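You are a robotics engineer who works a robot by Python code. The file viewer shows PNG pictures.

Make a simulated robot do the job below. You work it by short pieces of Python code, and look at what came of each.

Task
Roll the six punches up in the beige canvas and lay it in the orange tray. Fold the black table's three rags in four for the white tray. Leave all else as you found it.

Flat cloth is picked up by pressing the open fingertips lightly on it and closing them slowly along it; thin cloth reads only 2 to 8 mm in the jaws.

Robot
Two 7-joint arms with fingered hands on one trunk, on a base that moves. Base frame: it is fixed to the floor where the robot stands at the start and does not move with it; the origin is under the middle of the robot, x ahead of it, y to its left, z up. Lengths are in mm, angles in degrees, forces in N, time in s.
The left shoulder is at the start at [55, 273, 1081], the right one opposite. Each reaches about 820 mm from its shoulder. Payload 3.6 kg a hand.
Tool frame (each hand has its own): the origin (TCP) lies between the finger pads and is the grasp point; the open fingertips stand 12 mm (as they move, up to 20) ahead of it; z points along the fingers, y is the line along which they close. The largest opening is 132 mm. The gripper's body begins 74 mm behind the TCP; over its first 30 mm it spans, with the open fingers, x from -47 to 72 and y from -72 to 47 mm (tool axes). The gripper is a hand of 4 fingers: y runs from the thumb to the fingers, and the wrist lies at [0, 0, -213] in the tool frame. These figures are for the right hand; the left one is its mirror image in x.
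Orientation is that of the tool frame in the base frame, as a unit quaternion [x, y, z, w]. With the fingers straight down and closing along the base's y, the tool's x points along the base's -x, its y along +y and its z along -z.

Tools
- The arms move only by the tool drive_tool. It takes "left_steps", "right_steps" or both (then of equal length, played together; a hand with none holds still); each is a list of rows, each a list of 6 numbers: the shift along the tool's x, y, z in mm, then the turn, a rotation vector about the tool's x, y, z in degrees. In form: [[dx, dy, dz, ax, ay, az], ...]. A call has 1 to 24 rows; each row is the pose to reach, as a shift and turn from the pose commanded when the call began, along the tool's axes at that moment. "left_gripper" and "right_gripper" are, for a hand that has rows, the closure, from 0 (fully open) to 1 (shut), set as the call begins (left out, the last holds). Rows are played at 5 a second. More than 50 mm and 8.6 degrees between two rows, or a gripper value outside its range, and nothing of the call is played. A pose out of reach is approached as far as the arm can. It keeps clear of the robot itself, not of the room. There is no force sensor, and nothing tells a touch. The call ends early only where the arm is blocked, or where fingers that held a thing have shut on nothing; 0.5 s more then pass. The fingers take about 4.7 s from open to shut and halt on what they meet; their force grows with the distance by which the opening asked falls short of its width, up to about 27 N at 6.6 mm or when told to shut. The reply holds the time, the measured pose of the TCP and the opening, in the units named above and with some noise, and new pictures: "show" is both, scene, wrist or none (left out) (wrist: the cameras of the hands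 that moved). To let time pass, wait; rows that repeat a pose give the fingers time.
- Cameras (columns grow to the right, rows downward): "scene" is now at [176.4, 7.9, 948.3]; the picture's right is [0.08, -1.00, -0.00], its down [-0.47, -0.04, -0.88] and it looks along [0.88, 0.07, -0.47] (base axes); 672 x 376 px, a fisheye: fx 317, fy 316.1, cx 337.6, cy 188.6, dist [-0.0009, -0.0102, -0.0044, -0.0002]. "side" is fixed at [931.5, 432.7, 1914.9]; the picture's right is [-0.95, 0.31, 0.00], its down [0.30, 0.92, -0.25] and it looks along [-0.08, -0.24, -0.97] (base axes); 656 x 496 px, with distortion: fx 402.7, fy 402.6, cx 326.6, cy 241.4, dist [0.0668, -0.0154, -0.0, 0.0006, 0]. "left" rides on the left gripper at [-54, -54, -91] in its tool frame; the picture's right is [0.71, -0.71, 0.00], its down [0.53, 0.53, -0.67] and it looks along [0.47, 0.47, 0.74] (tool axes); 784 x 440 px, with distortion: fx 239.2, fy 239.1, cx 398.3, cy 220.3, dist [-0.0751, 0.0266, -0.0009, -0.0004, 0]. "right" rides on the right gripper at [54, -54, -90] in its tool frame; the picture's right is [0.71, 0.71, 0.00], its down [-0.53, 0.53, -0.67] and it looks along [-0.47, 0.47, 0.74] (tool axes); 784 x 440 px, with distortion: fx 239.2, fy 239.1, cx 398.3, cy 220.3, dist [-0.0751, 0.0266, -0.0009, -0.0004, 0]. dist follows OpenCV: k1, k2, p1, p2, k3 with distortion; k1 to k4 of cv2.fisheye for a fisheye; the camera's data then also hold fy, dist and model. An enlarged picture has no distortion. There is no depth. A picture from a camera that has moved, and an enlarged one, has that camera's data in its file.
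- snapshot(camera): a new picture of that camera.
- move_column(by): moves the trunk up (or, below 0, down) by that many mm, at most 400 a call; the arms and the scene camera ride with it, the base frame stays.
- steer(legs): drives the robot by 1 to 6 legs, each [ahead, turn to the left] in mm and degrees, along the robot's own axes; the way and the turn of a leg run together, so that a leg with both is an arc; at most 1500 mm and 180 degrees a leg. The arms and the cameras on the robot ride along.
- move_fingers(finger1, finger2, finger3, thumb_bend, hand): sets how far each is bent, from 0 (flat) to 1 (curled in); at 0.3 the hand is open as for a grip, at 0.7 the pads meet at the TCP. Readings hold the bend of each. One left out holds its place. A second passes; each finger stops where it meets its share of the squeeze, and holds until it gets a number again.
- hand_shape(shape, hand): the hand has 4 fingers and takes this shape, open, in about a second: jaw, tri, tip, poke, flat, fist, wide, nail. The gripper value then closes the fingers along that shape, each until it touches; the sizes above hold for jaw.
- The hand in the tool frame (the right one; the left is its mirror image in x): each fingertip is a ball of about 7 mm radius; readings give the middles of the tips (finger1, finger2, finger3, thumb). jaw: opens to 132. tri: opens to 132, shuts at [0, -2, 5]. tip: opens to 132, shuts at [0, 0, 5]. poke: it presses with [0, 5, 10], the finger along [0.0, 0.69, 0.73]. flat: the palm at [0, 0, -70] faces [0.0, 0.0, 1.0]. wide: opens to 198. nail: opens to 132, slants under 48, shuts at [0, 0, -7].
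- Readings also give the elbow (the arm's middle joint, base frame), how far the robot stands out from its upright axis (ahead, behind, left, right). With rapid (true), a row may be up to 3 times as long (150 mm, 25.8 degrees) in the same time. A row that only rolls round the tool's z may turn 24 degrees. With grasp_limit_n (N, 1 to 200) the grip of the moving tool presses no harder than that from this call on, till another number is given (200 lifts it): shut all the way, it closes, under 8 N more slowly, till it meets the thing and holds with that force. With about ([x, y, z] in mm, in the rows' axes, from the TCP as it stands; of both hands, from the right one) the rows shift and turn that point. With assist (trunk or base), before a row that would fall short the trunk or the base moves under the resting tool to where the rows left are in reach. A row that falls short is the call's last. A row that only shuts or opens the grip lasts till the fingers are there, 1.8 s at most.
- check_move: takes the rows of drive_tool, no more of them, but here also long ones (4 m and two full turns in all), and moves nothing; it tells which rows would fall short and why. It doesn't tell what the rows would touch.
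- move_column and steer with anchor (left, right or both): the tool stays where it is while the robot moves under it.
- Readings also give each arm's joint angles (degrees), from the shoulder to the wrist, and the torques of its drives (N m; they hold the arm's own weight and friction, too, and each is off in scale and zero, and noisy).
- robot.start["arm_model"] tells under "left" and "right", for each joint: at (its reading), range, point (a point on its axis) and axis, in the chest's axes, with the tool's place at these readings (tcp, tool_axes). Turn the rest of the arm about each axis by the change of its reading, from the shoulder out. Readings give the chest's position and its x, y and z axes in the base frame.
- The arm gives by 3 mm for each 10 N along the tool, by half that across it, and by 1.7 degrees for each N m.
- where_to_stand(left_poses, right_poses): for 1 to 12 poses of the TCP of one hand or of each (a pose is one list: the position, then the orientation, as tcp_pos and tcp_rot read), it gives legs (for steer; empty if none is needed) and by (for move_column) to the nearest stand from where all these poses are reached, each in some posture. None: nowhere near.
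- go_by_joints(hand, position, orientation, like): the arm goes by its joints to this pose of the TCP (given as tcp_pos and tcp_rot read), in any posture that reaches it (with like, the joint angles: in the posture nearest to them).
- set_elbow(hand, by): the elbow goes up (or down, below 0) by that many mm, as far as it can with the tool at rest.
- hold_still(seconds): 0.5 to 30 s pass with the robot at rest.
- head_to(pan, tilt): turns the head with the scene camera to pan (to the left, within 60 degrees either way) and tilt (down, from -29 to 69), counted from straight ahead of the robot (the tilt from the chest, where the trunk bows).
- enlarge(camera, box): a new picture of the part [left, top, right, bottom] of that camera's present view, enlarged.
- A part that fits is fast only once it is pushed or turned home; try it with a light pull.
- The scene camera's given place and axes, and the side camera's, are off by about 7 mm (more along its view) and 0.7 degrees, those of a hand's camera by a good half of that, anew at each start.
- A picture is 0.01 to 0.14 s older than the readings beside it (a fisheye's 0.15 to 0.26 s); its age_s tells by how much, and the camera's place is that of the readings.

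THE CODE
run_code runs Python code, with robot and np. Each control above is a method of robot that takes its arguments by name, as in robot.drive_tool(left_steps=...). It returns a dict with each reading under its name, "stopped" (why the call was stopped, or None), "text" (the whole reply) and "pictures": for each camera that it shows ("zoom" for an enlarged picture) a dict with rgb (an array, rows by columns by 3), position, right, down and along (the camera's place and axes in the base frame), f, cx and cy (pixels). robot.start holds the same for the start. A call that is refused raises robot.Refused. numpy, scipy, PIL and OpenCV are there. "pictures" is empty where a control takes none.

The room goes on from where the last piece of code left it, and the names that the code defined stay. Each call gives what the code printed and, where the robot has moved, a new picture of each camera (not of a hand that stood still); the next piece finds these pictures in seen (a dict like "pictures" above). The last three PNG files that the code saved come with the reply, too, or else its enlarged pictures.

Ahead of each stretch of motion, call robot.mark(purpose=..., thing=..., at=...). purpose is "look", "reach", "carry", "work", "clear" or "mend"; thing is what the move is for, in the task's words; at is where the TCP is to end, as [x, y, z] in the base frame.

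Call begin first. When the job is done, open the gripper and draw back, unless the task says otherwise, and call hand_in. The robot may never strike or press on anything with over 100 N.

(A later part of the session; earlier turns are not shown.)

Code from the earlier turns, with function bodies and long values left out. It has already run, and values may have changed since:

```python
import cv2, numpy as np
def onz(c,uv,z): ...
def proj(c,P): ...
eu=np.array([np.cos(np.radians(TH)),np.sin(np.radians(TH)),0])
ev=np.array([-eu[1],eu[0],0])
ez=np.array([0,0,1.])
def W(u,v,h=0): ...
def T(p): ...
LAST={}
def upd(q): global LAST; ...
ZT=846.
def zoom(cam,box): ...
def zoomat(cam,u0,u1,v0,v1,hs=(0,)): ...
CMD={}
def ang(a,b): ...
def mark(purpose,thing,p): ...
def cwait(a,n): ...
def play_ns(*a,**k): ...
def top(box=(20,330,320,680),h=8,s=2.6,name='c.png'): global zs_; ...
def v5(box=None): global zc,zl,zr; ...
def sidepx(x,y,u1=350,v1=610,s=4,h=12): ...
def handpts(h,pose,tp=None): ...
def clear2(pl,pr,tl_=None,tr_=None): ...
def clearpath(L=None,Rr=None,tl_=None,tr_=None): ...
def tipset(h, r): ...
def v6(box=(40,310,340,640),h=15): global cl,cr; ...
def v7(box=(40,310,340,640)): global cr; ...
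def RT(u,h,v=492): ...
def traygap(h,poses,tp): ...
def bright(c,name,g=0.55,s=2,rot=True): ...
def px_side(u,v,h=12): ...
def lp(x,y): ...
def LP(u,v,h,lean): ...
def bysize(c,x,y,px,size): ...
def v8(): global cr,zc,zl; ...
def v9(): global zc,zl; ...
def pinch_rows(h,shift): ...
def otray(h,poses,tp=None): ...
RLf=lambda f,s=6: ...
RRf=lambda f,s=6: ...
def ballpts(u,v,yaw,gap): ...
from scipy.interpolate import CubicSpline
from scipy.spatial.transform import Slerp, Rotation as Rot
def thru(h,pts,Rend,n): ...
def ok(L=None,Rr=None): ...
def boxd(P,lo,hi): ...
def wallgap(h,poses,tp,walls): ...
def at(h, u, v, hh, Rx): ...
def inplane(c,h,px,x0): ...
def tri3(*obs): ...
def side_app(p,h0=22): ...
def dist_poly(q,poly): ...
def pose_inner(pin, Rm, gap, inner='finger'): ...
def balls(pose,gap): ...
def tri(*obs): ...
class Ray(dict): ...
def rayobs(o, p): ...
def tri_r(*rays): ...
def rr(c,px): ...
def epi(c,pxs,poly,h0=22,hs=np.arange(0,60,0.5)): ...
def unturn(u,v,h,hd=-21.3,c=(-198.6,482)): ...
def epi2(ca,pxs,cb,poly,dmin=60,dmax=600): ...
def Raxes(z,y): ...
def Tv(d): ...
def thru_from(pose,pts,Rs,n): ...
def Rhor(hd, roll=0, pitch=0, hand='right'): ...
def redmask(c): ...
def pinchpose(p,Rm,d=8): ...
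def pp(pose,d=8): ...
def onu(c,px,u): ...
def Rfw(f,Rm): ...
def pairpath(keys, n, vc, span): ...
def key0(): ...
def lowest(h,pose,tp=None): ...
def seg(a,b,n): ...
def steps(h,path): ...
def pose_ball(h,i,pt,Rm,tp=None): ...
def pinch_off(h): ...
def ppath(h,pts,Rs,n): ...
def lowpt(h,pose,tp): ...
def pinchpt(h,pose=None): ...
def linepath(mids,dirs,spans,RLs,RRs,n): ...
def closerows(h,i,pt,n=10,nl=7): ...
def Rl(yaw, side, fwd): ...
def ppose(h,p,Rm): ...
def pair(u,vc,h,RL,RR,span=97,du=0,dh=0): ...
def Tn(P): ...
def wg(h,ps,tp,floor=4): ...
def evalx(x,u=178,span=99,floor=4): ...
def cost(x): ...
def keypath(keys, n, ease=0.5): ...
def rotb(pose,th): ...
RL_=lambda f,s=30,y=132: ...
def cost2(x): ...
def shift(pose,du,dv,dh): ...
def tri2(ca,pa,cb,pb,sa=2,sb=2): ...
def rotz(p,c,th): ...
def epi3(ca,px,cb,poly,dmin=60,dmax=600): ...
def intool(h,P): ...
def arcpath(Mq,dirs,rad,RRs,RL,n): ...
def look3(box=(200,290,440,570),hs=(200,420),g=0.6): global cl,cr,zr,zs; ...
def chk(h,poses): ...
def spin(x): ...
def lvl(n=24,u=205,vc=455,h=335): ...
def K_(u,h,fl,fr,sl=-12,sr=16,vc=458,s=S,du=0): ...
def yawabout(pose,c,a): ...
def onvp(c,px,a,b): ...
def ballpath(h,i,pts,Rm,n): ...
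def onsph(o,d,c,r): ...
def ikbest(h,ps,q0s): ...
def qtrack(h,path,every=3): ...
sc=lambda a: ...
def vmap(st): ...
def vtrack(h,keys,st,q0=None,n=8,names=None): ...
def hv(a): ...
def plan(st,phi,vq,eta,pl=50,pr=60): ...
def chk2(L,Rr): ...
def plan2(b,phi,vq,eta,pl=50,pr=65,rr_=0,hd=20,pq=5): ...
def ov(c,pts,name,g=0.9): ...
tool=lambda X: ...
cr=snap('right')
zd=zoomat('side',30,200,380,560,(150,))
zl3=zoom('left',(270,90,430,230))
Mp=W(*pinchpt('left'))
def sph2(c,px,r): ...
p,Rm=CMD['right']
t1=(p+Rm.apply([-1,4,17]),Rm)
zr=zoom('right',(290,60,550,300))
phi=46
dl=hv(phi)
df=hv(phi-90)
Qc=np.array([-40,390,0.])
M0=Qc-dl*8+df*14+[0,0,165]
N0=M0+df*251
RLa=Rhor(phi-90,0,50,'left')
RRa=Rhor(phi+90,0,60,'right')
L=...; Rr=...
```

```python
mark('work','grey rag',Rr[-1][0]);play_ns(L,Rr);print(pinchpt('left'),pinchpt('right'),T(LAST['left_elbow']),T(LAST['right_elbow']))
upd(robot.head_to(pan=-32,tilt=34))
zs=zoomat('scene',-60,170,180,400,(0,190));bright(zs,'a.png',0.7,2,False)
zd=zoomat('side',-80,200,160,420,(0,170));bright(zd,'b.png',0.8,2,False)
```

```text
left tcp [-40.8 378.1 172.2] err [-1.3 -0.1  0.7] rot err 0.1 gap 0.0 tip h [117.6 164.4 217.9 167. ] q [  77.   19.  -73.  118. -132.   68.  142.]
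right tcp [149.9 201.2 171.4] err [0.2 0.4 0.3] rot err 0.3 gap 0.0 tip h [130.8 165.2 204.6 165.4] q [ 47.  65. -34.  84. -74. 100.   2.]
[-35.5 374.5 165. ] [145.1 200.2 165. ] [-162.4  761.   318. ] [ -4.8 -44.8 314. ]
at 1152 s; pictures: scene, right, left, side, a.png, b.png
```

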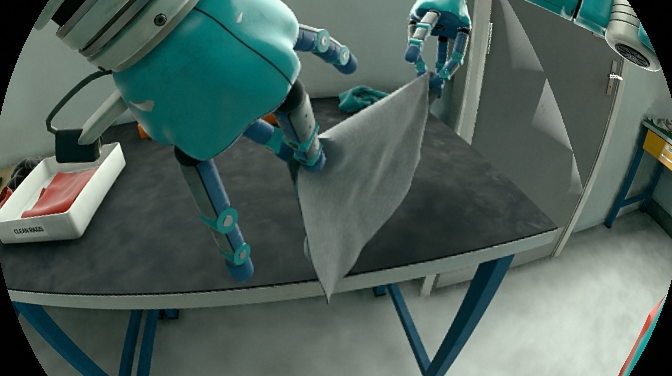

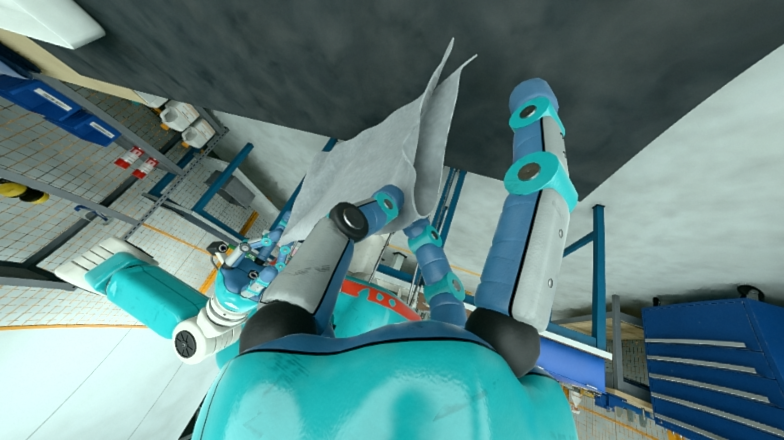

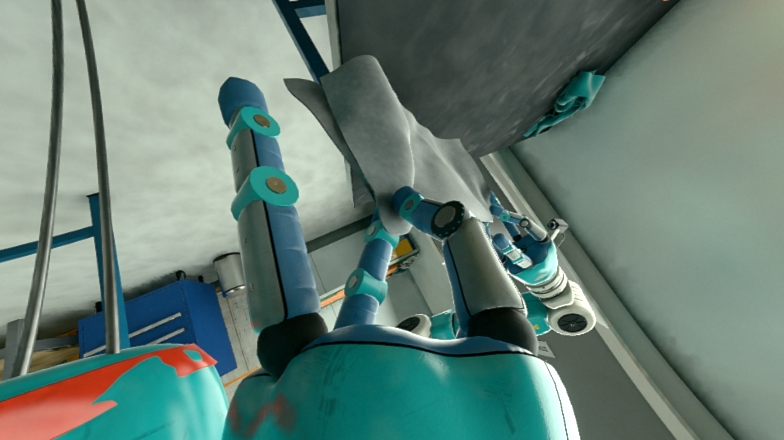

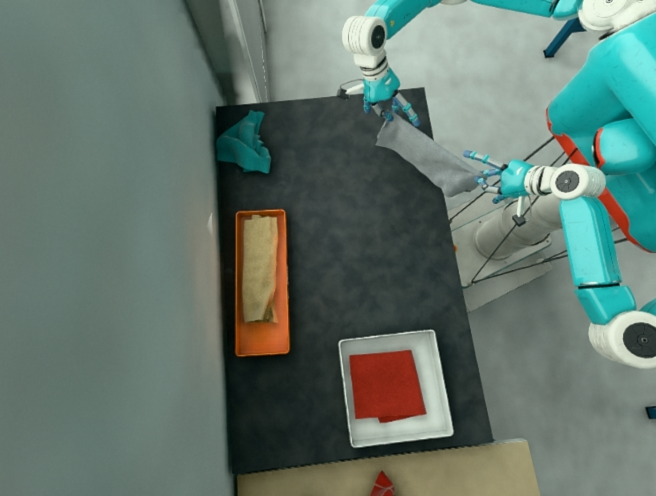

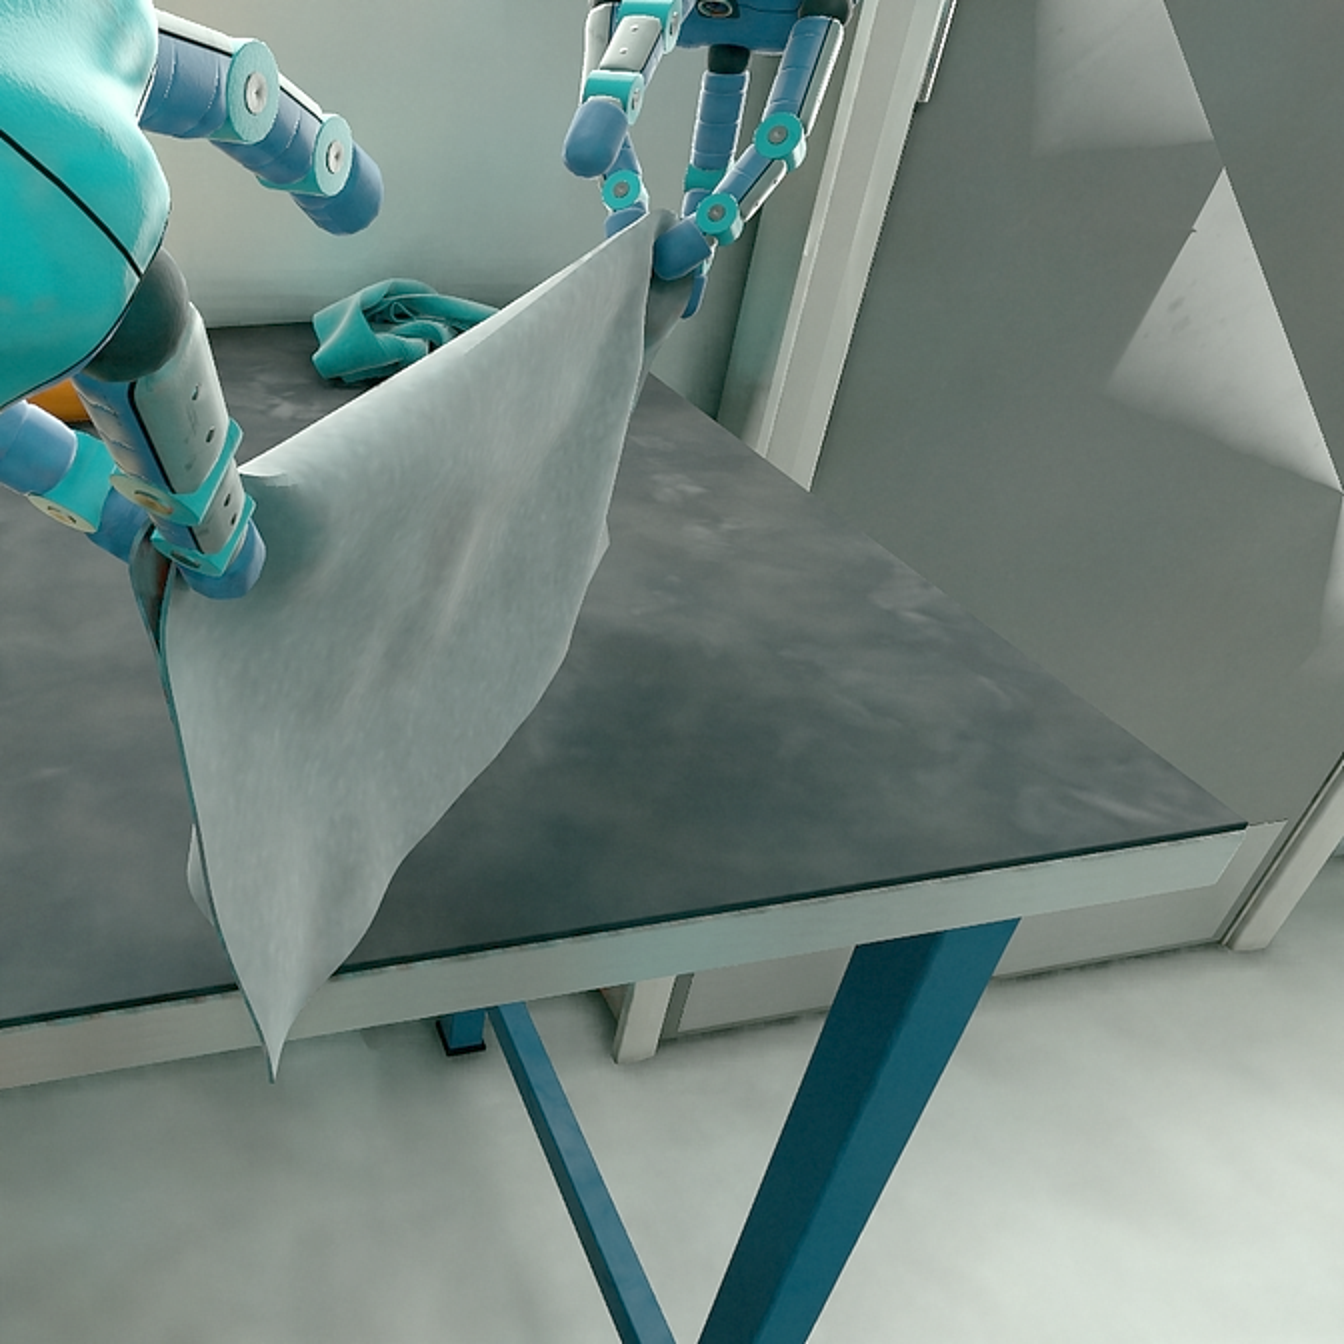

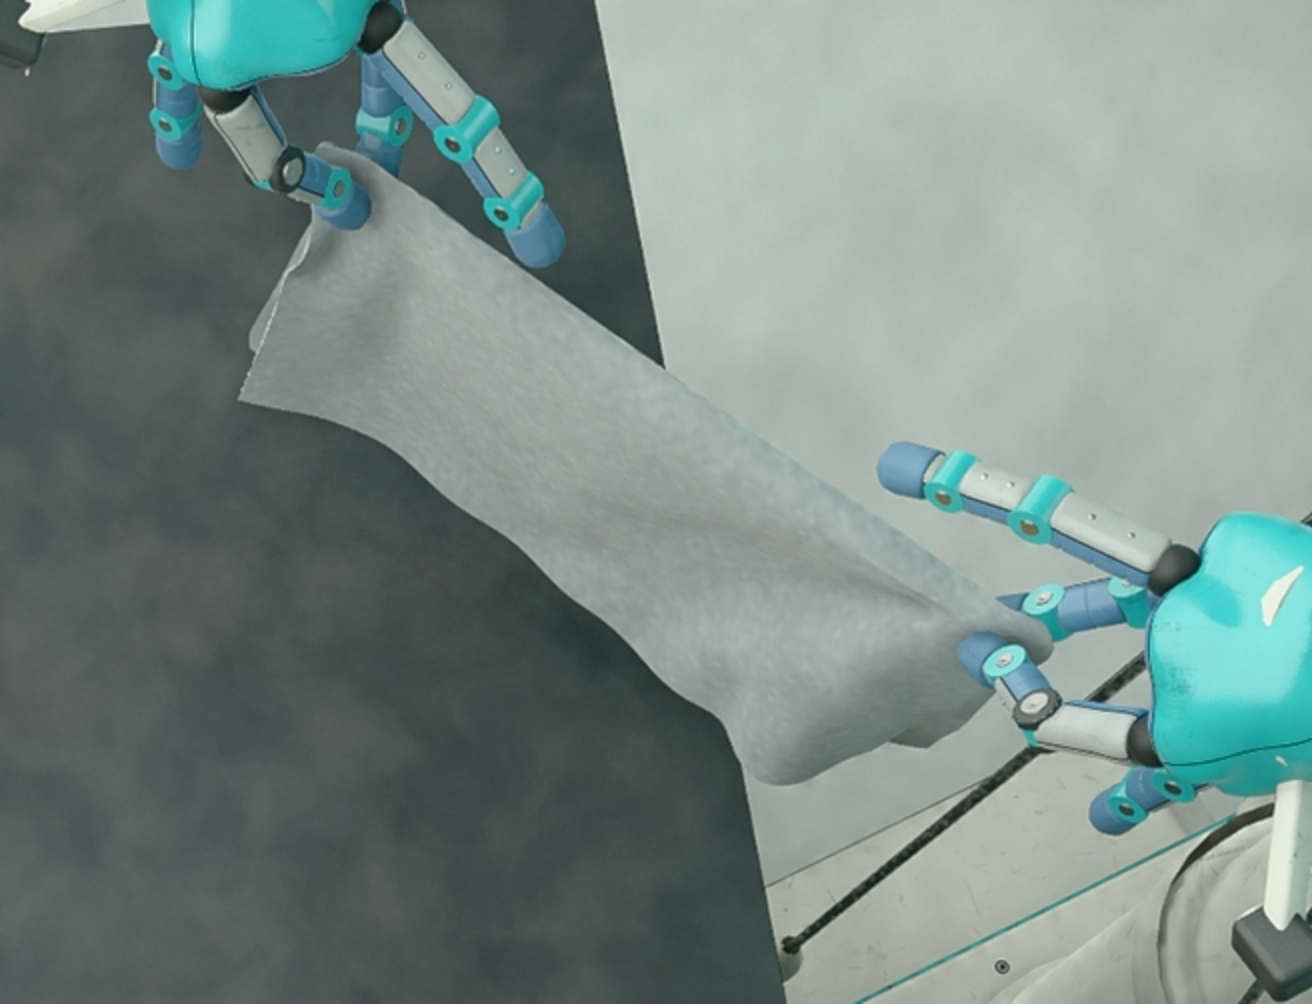

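```python
def lean(Rm,hd,a):
    d=eu*np.cos(np.radians(hd))+ev*np.sin(np.radians(hd)); return Rot.from_rotvec(np.radians(a)*np.cross(d,ez))*Rm
m0=(pinchpt('left')+pinchpt('right'))/2
ks=[(7,141),(45,110),(85,75),(117,44),(133,27)]
mids=[np.array([m0[0],m0[1],0])+dl*s+[0,0,h] for s,h in ks]
dirs=[-df,-df,-df+[0,0,-0.01],-df+[0,0,-0.03],-df+[0,0,-0.05]]
RLs=[lean(Rhor(phi-90,0,p_,'left'),phi+180,a_) for p_,a_ in [(57,1),(66,5),(75,10),(81,14),(83,16)]]
RRs=[lean(Rhor(phi+90,0,p_,'right'),phi+180,a_) for p_,a_ in [(62,0),(66,0),(71,0),(75,0),(77,0)]]
L,Rr=linepath(mids,dirs,[252]*5,RLs,RRs,18)
print(steps('left',L),steps('right',Rr),chk2(L,Rr));print(min(clearpath(L,Rr)));qtrack('right',Rr,6);qtrack('left',L,6)
print(pinchpt('left',L[-1]),pinchpt('right',Rr[-1]),[lowest('left',x).min() for x in L],[lowest('right',x).min() for x in Rr])
```

```text
(np.float64(14.1), np.float64(2.7)) (np.float64(13.9), np.float64(1.3)) every row is in reach
90
right 5 [171. 223. 126.] [ 49.  59. -39.  79. -82.  97.  -0.] 0.0 elbow [  8. -16. 297.] wrist [237. 160. 318.]
right 11 [214. 268.  75.] [ 56.  47. -46.  65. -93.  92.  -3.] 0.0 elbow [ 30.  49. 284.] wrist [261. 223. 278.]
right 17 [241. 298.  40.] [  60.   38.  -50.   52. -100.   87.   -7.] 0.3 elbow [ 38. 102. 280.] wrist [275. 264. 247.]
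left 5 [-17. 400. 127.] [  78.   18.  -75.  104. -116.   67.  129.] 0.0 elbow [-159.  754.  320.] wrist [-78. 476. 317.]
left 11 [ 28. 444.  74.] [ 76.  14. -75.  78. -96.  70. 103.] 0.0 elbow [-157.  735.  307.] wrist [ 20. 507. 277.]
left 17 [ 57. 473.  29.] [ 75.   6. -74.  53. -88.  74.  84.] 0.1 elbow [-154.  695.  289.] wrist [ 79. 533. 232.]
[ 56.7 470.4  20.7] [237.7 295.6  33.3] [np.float64(113.0), np.float64(108.0), np.float64(103.0), np.float64(98.0), np.float64(93.0), np.float64(88.0), np.float64(84.0), np.float64(79.0), np.float64(73.0), np.float64(67.0), np.float64(60.0), np.float64(53.0), np.float64(46.0), np.float64(40.0), np.float64(34.0), np.float64(27.0), np.float64(22.0), np.float64(18.0)] [np.float64(125.0), np.float64(118.0), np.float64(111.0), np.float64(104.0), np.float64(97.0), np.float64(91.0), np.float64(84.0), np.float64(77.0), np.float64(70.0), np.float64(63.0), np.float64(56.0), np.float64(49.0), np.float64(42.0), np.float64(36.0), np.float64(31.0), np.float64(26.0), np.float64(23.0), np.float64(19.0)]
at 1152 s; pictures: scene, side
```

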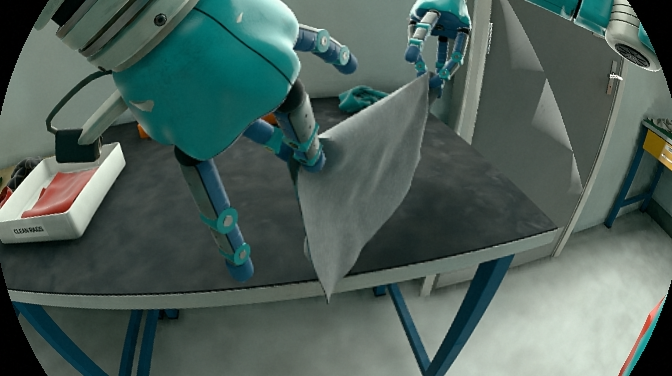

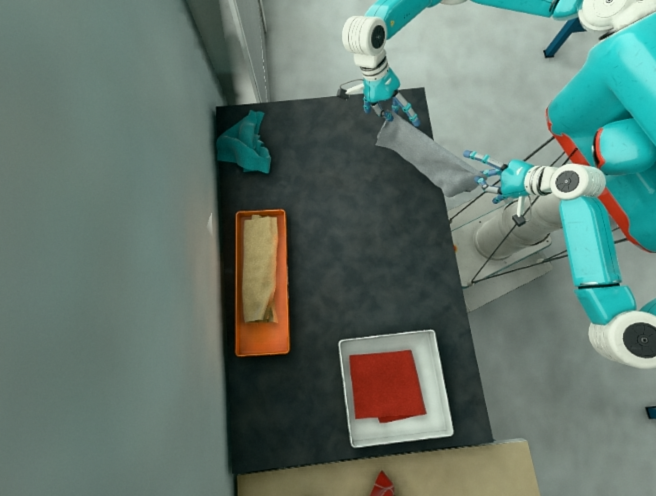

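```python
ks[-1]=(128,28);ks[-2]=(114,45)
mids=[np.array([m0[0],m0[1],0])+dl*s+[0,0,h] for s,h in ks]
L,Rr=linepath(mids,dirs,[252]*5,RLs,RRs,18)
mark('work','grey rag',L[-1][0]);play_ns(L,Rr);print(pinchpt('left'),pinchpt('right'),T(LAST['left_elbow']),T(LAST['right_elbow']))
zs=zoomat('scene',-70,90,310,500,(-30,40));bright(zs,'a.png',0.7,2,False)
top((-80,290,170,520),2,3,'b.png')
```

```text
left tcp [ 53.2 468.6  30.4] err [-0.7 -0.5  0.5] rot err 0.3 gap 0.0 tip h [19.4 22.4 35.2 22.9] q [ 75.   7. -74.  56. -89.  75.  86.]
right tcp [237.3 294.7  41.2] err [-0.2  0.7  0.2] rot err 0.3 gap 0.0 tip h [20.8 34.5 53.3 34.5] q [ 60.  40. -51.  54. -99.  88.  -6.]
[ 52.7 466.8  22.1] [234.2 292.   34.3] [-153.3  698.3  289. ] [ 37.5  93.7 280.1]
at 1156 s; pictures: scene, right, left, side, a.png, b.png
```

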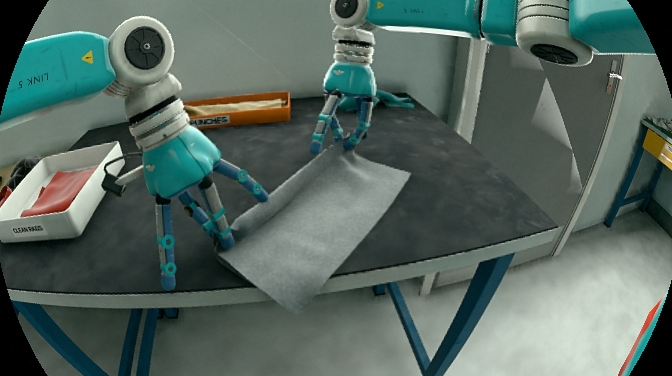

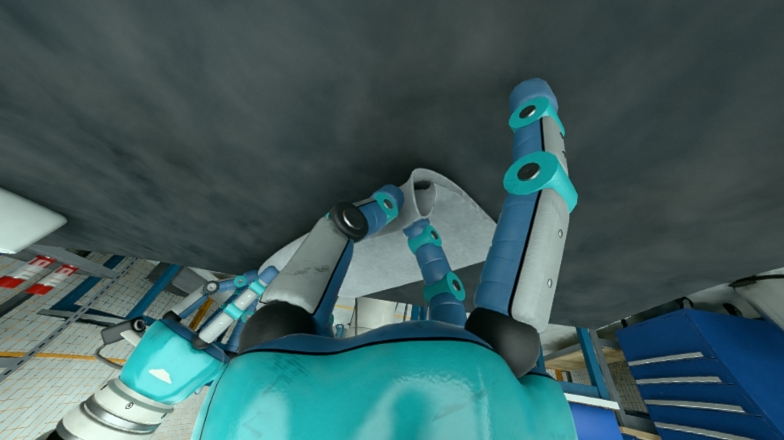

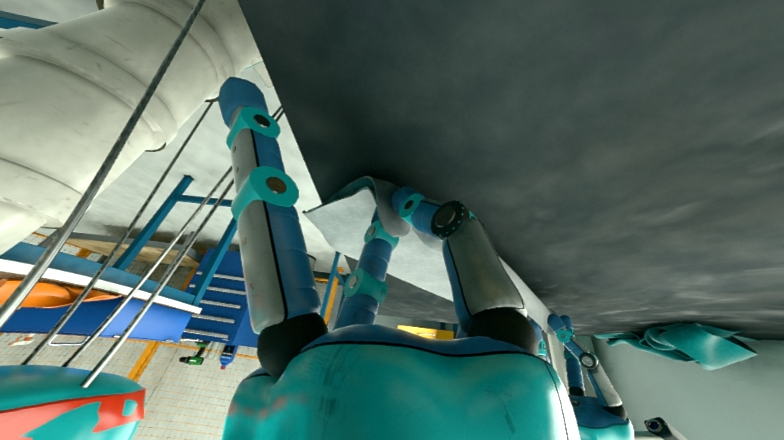

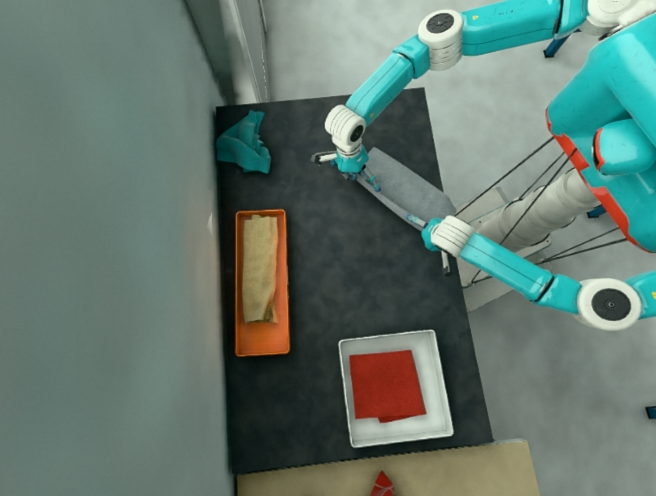

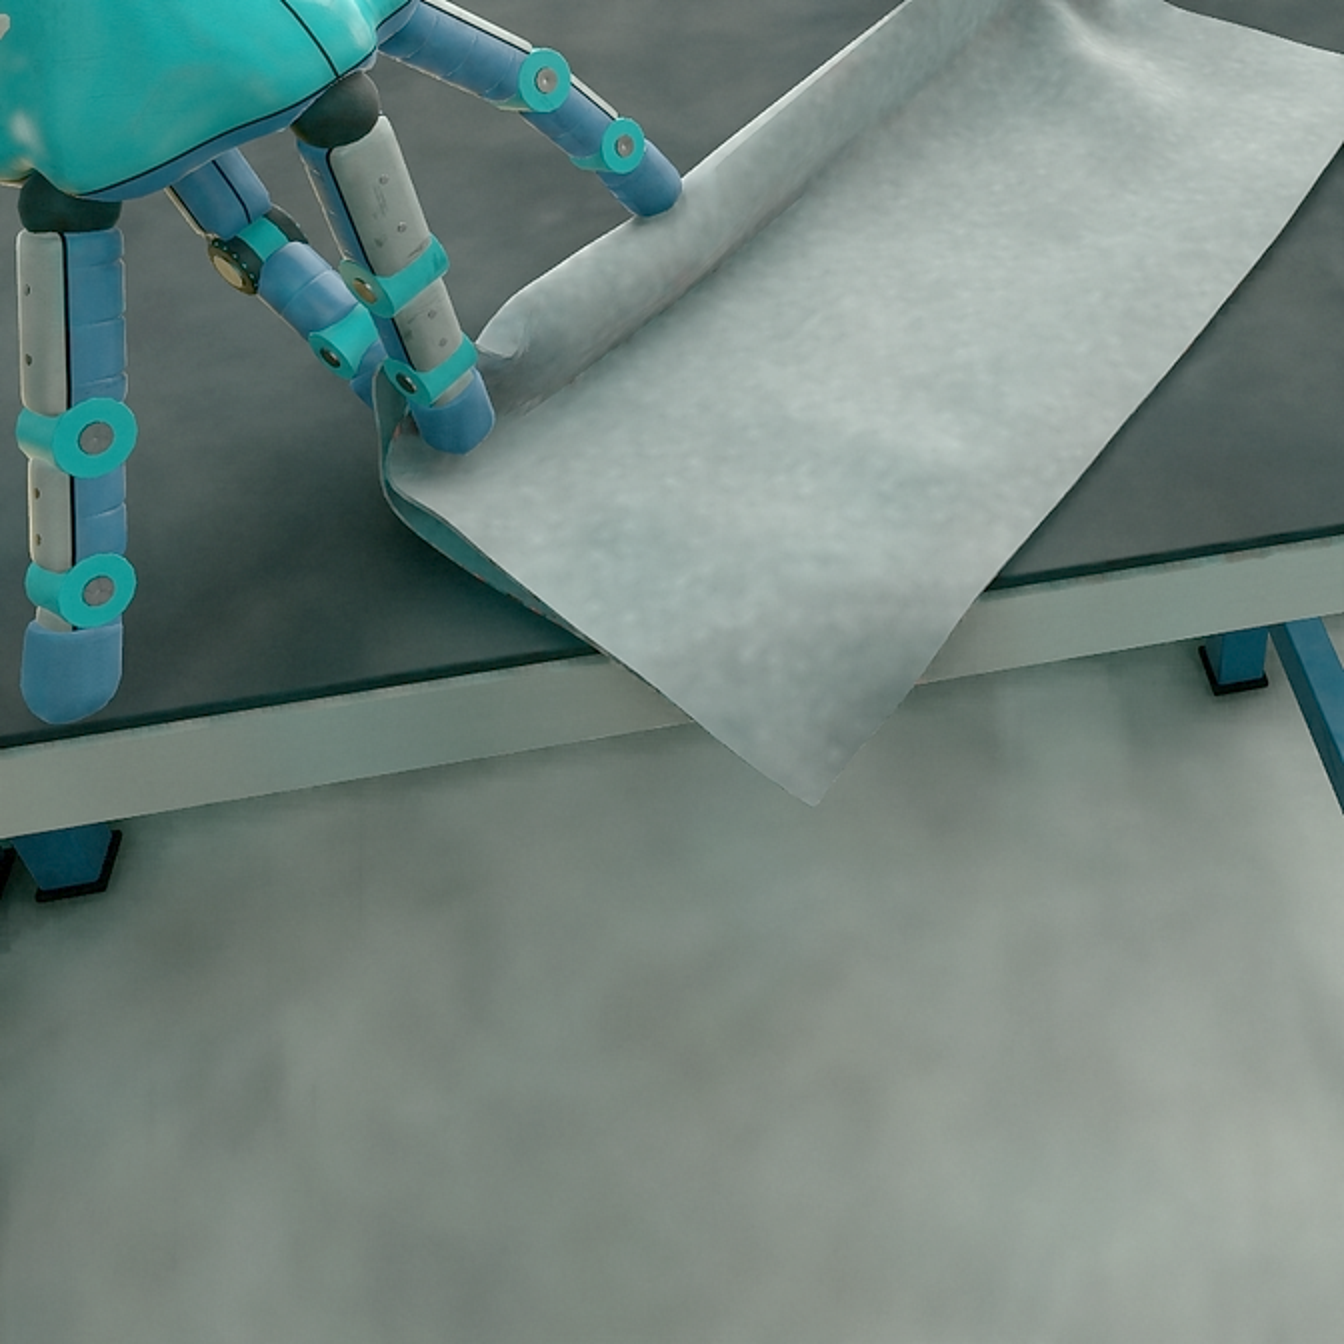

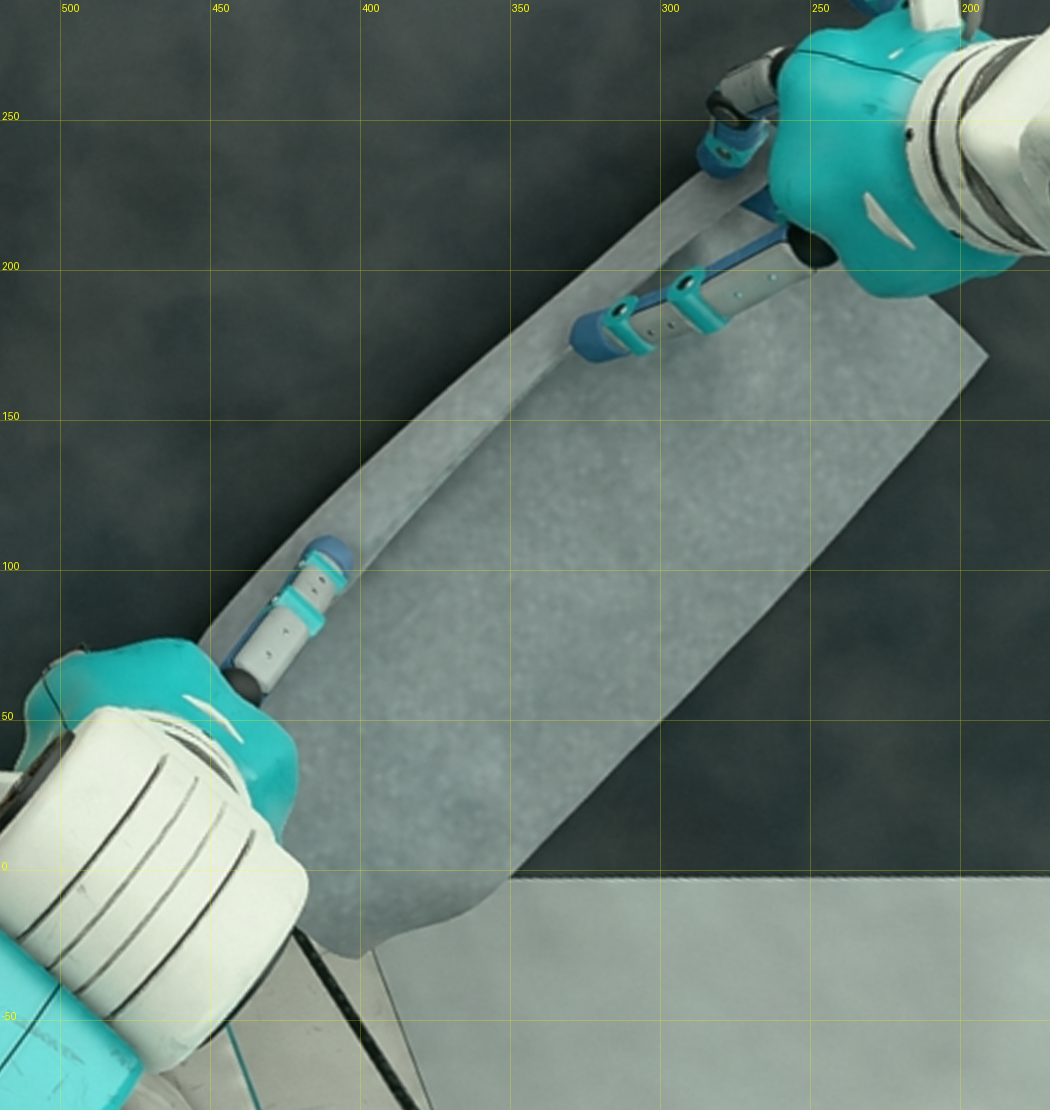

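```python
zs=zoomat('scene',-50,25,350,450,(-35,10));bright(zs,'a.png',0.7,2,False)
zl=zoom('left',(295,165,385,255));bright(zl,'b.png',1.0,2,False)
zd=zoomat('side',-60,40,340,450,(0,));bright(zd,'c.png',0.8,2,False)
```

```text
at 1156 s; pictures: a.png, b.png, c.png
```

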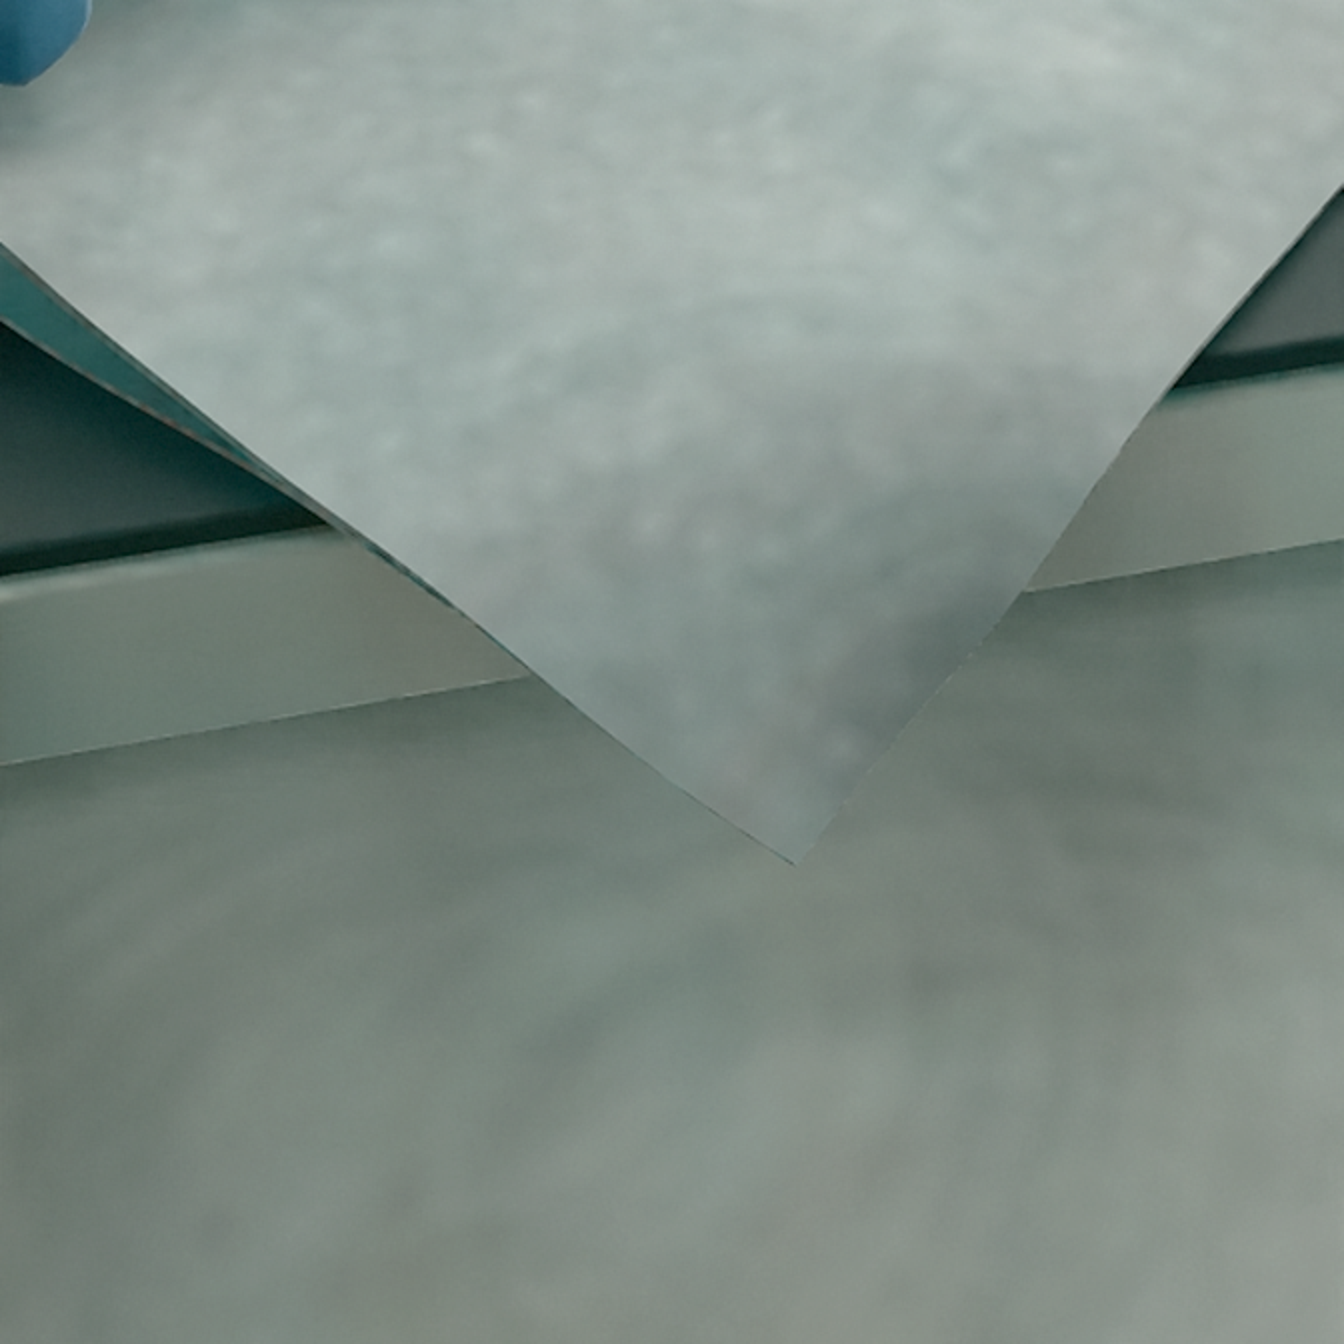

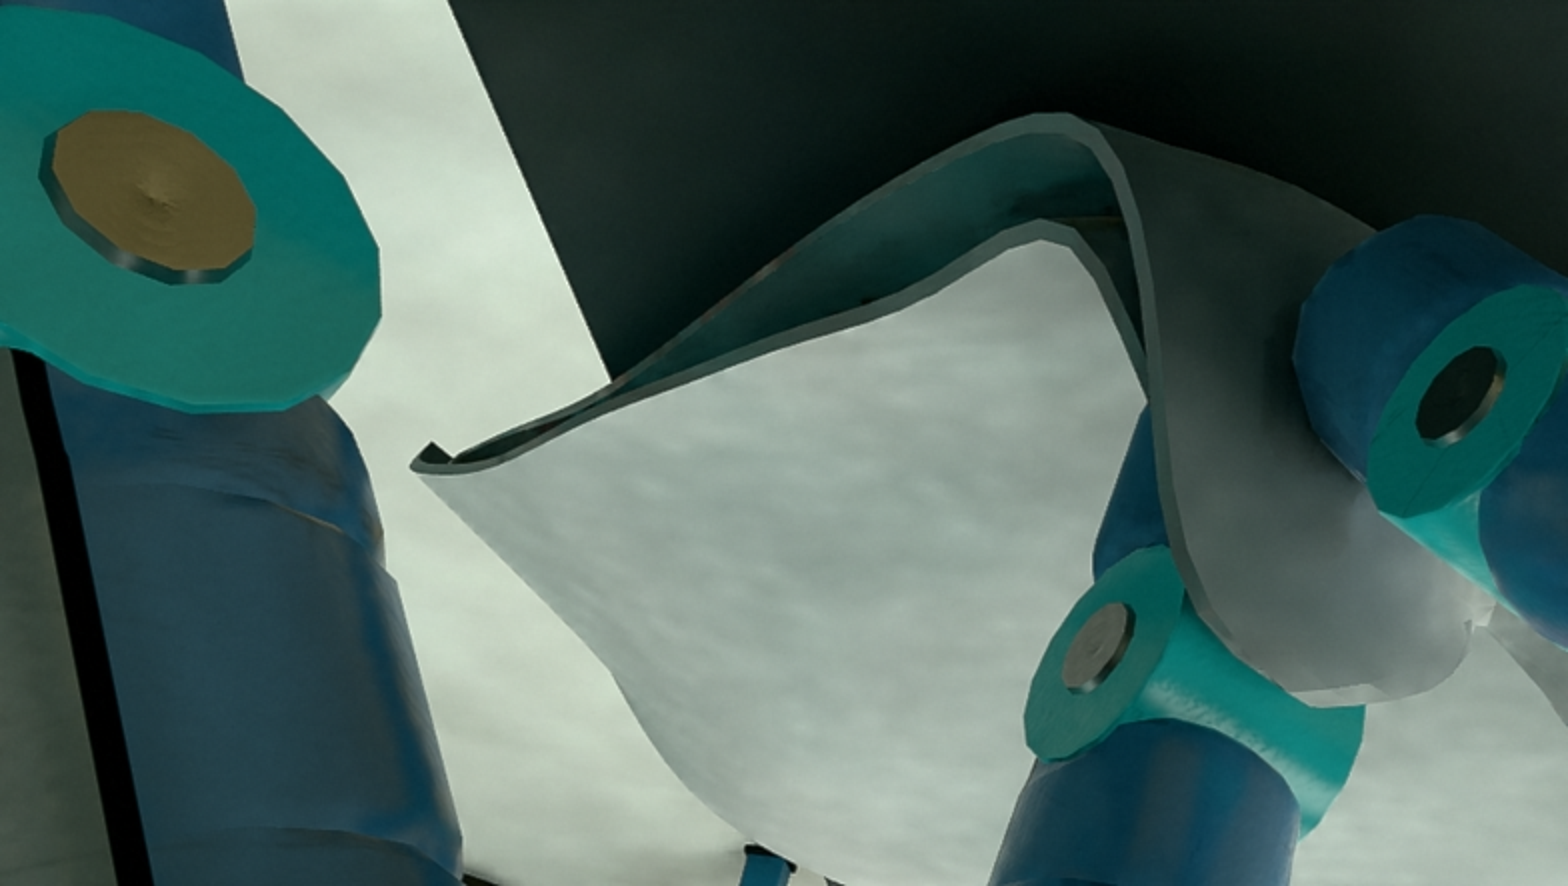

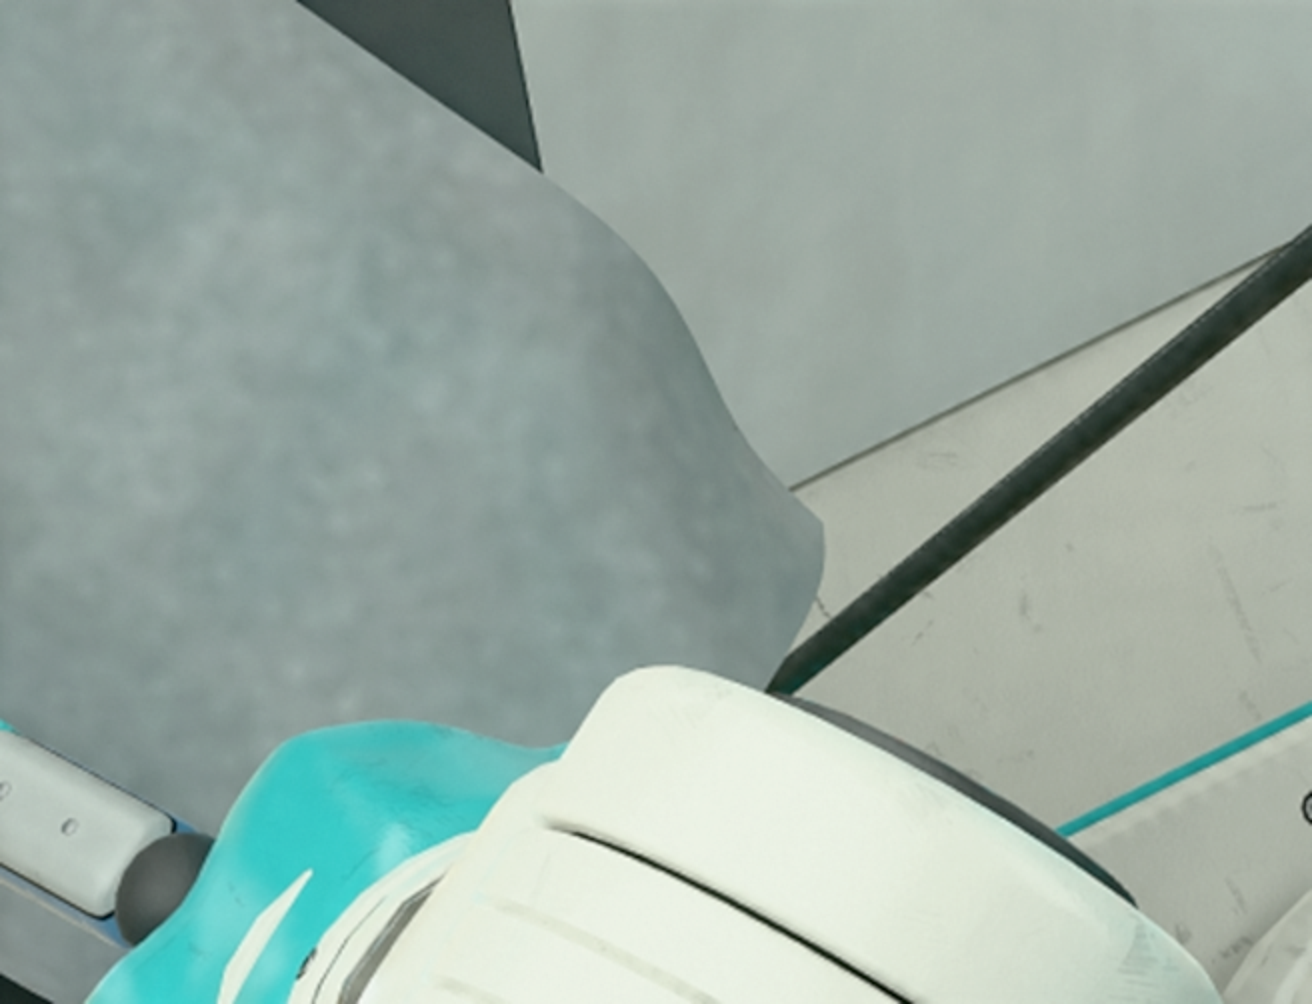

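```python
print(tri2(zs,(795,863),zl,(432,442)),tri2(zs,(795,863),zd,(822,520)))
print('hem x edge',T(onz(zs,(335/2,515/2),ZT+2)),'free x edge',T(onz(zs,(1200/2,345/2),ZT+2)),T(onz(zd,(541/2,172/2),ZT+2)),'left cam',T(onz(zl,(610/2,385/2),ZT+2)))
def spl(h,keys,n,ease=0.5):
    K=[CMD[h]]+list(keys);P=np.array([k[0] for k in K])
    d=np.r_[0,np.cumsum([max(np.linalg.norm(a[0]-b[0])/30,ang(a[1],b[1])/7) for a,b in zip(K,K[1:])])];t=d/d[-1]
    c=CubicSpline(t,P,bc_type='natural');sl=Slerp(t,Rot.concatenate([k[1] for k in K]))
    xs=np.linspace(0,1,n+1)[1:];xs=np.minimum(1,xs-ease*0.2*np.sin(2*np.pi*xs)/(2*np.pi))
    return [(c(x),sl(x)) for x in xs]
def tabclear(h,ps,tp):
    P,r=handpts(h,ps,tp);Q=Tn(P);return (boxd(Q,np.array([-3,16,-35]),np.array([613,978,3]))-r).min()
RQ=Rhor(6,84,0,'right');Qp=np.array([-17,408,0.])
print('side finger h',lowest('right',pinchpose(Qp,RQ),tipset('right',[95,37,95,37])))
Ne=pinchpt('right')
keys=[pinchpose(Ne+[-8,-18,55],Rhor(130,4,68,'right')),pinchpose(Ne+[-70,-55,85],Rhor(108,22,40,'right')),pinchpose((50,275,118),Rhor(82,55,14,'right')),pinchpose((-60,335,70),Rhor(45,78,3,'right')),pinchpose(Qp+[-52,-10,-2],Rhor(12,84,0,'right'))]
Rr=spl('right',keys,30);tpo=tipset('right',[95,37,95,37])
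print(steps('right',Rr),chk2(None,Rr[1::2]+[pinchpose(Qp,RQ)]));print([int(tabclear('right',x,tpo)) for x in Rr]);print(clearpath(None,Rr,None,tpo));qtrack('right',Rr,3)
```

```text
(array([-37.5, 392.4, -14.5]), [1.8, 1.8]) (array([-37.2, 394.1, -17.9]), [0.6, 0.6])
hem x edge [ -7.2 431.1   2. ] free x edge [ -3.5 350.5   2. ] [ -2.6 350.8   2. ] left cam [ -5.8 427.3   2. ]
side finger h [-10.  37.  10. -37.]
(np.float64(27.5), np.float64(7.3)) right hand would fall short: row 14, 15, 16 (row 14: the arm would meet the robot's body; short by 8.0 mm and 73.0 degrees; another posture of the arm reaches the last pose; with assist the robot looks for a place from which the rows are in reach)
[36, 53, 65, 72, 74, 72, 68, 62, 55, 50, 47, 46, 46, 48, 50, 53, 47, 40, 39, 53, 45, 45, 51, 53, 55, 57, 54, 50, 50, 55]
[96, 114, 132, 148, 161, 172, 179, 185, 189, 192, 188, 185, 180, 173, 166, 160, 155, 152, 151, 145, 139, 134, 132, 130, 124, 117, 109, 102, 96, 93]
right 2 [225. 266. 107.] [ 57.  48. -42.  61. -88.  94.   6.] 0.0 elbow [ 33.  46. 294.] wrist [279. 197. 301.]
right 5 [204. 244. 131.] [ 49.  55. -34.  68. -77.  92.  19.] 0.1 elbow [ 11.  -2. 284.] wrist [265. 136. 303.]
right 8 [174. 232. 126.] [ 35.  59. -26.  78. -68.  84.  32.] 0.0 elbow [-28. -50. 260.] wrist [228.  85. 270.]
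right 11 [137. 234. 122.] [ 20.  62. -19.  90. -60.  71.  45.] 0.0 elbow [-77. -88. 237.] wrist [174.  56. 232.]
right 14 [ 93. 249. 123.] [  5.  62. -14. 104. -55.  53.  58.] 0.0 elbow [-135. -118.  219.] wrist [ 99.  50. 198.]
right 17 [ 39. 271. 119.] [-11.  59. -13. 120. -57.  31.  70.] 0.1 elbow [-201. -136.  204.] wrist [  1.  67. 165.]
right 20 [-19. 296. 103.] [-22.  52. -24. 132. -66.   4.  74.] 0.2 elbow [-270. -131.  181.] wrist [-114.  107.  126.]
right 23 [-61. 324.  76.] [-34.  28. -30. 131. -78.  -3.  71.] 0.2 elbow [-389.  -51.  132.] wrist [-205.  168.   88.]
right 26 [-77. 359.  39.] [-56. -21. -21. 117. -67.  27.  30.] 0.2 elbow [-513.  189.  173.] wrist [-262.  254.   43.]
right 29 [-77. 396.  -2.] [-46. -21. -31.  96.  10.  34. -45.] 0.3 elbow [-480.  195.  144.] wrist [-285.  352.   -2.]
at 1156 s; pictures: scene, side
```

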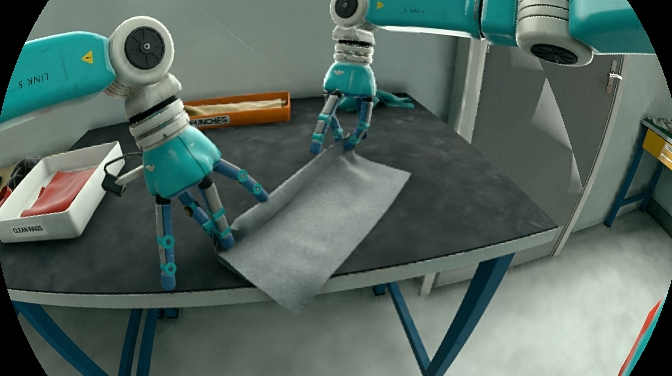

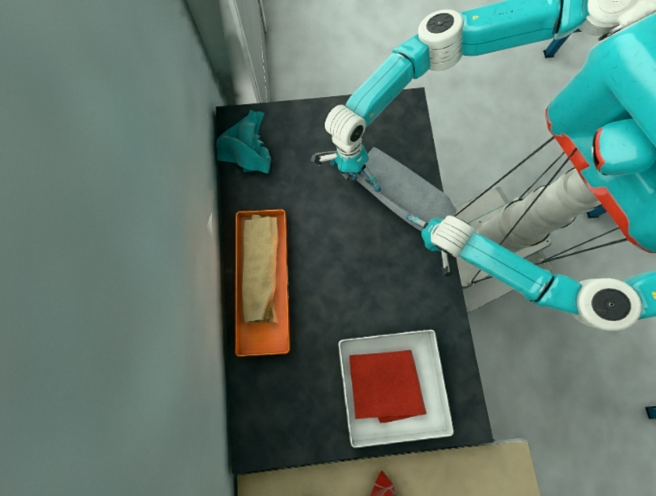

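```python
Qp=np.array([-15,397,0.])
def tryq(eta,roll,back,pitch=0,e0=12):
    RQ=Rhor(eta,roll,pitch,'right')
    keys=[pinchpose(Ne+[-8,-18,55],Rhor(130,4,68,'right')),pinchpose(Ne+[-70,-55,85],Rhor(108,22,40,'right')),pinchpose((55,275,118),Rhor(85,52,14,'right')),pinchpose((-45,335,72),Rhor(55,72,4,'right')),pinchpose(Qp+[-back,-12,0],Rhor(eta+e0,roll,pitch,'right'))]
    Rr=spl('right',keys,30)
    print(eta,roll,back,pitch,chk2(None,Rr[1::2]+[pinchpose(Qp,RQ)])[:150],min(int(tabclear('right',x,tpo)) for x in Rr))
    return Rr,RQ
for a in [(6,84,40),(12,80,40),(18,76,40),(25,72,40),(18,76,40,10),(12,80,40,10),(30,70,45,0,5)]: tryq(*a)
```

```text
6 84 40 0 right hand would fall short: row 15, 16 (row 15: the arm would meet the robot's body; short by 6.0 mm and 74.0 degrees; another posture of the arm rea 30
12 80 40 0 right hand would fall short: row 16 (row 16: the arm would meet the robot's body; short by 7.0 mm and 56.0 degrees; another posture of the arm reaches 24
18 76 40 0 right hand would fall short: row 16 (row 16: the arm would meet the robot's body; short by 19.0 mm and 163.0 degrees; another posture of the arm reach 20
25 72 40 0 every row is in reach 20
18 76 40 10 right hand would fall short: row 16 (row 16: the arm would meet the robot's body; short by 4.0 mm and 36.0 degrees; another posture of the arm reaches 20
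12 80 40 10 right hand would fall short: row 15, 16 (row 15: the arm would meet the robot's body; short by 5.0 mm and 53.0 degrees; another posture of the arm rea 23
30 70 45 0 every row is in reach 27
at 1156 s; pictures: scene, side
```

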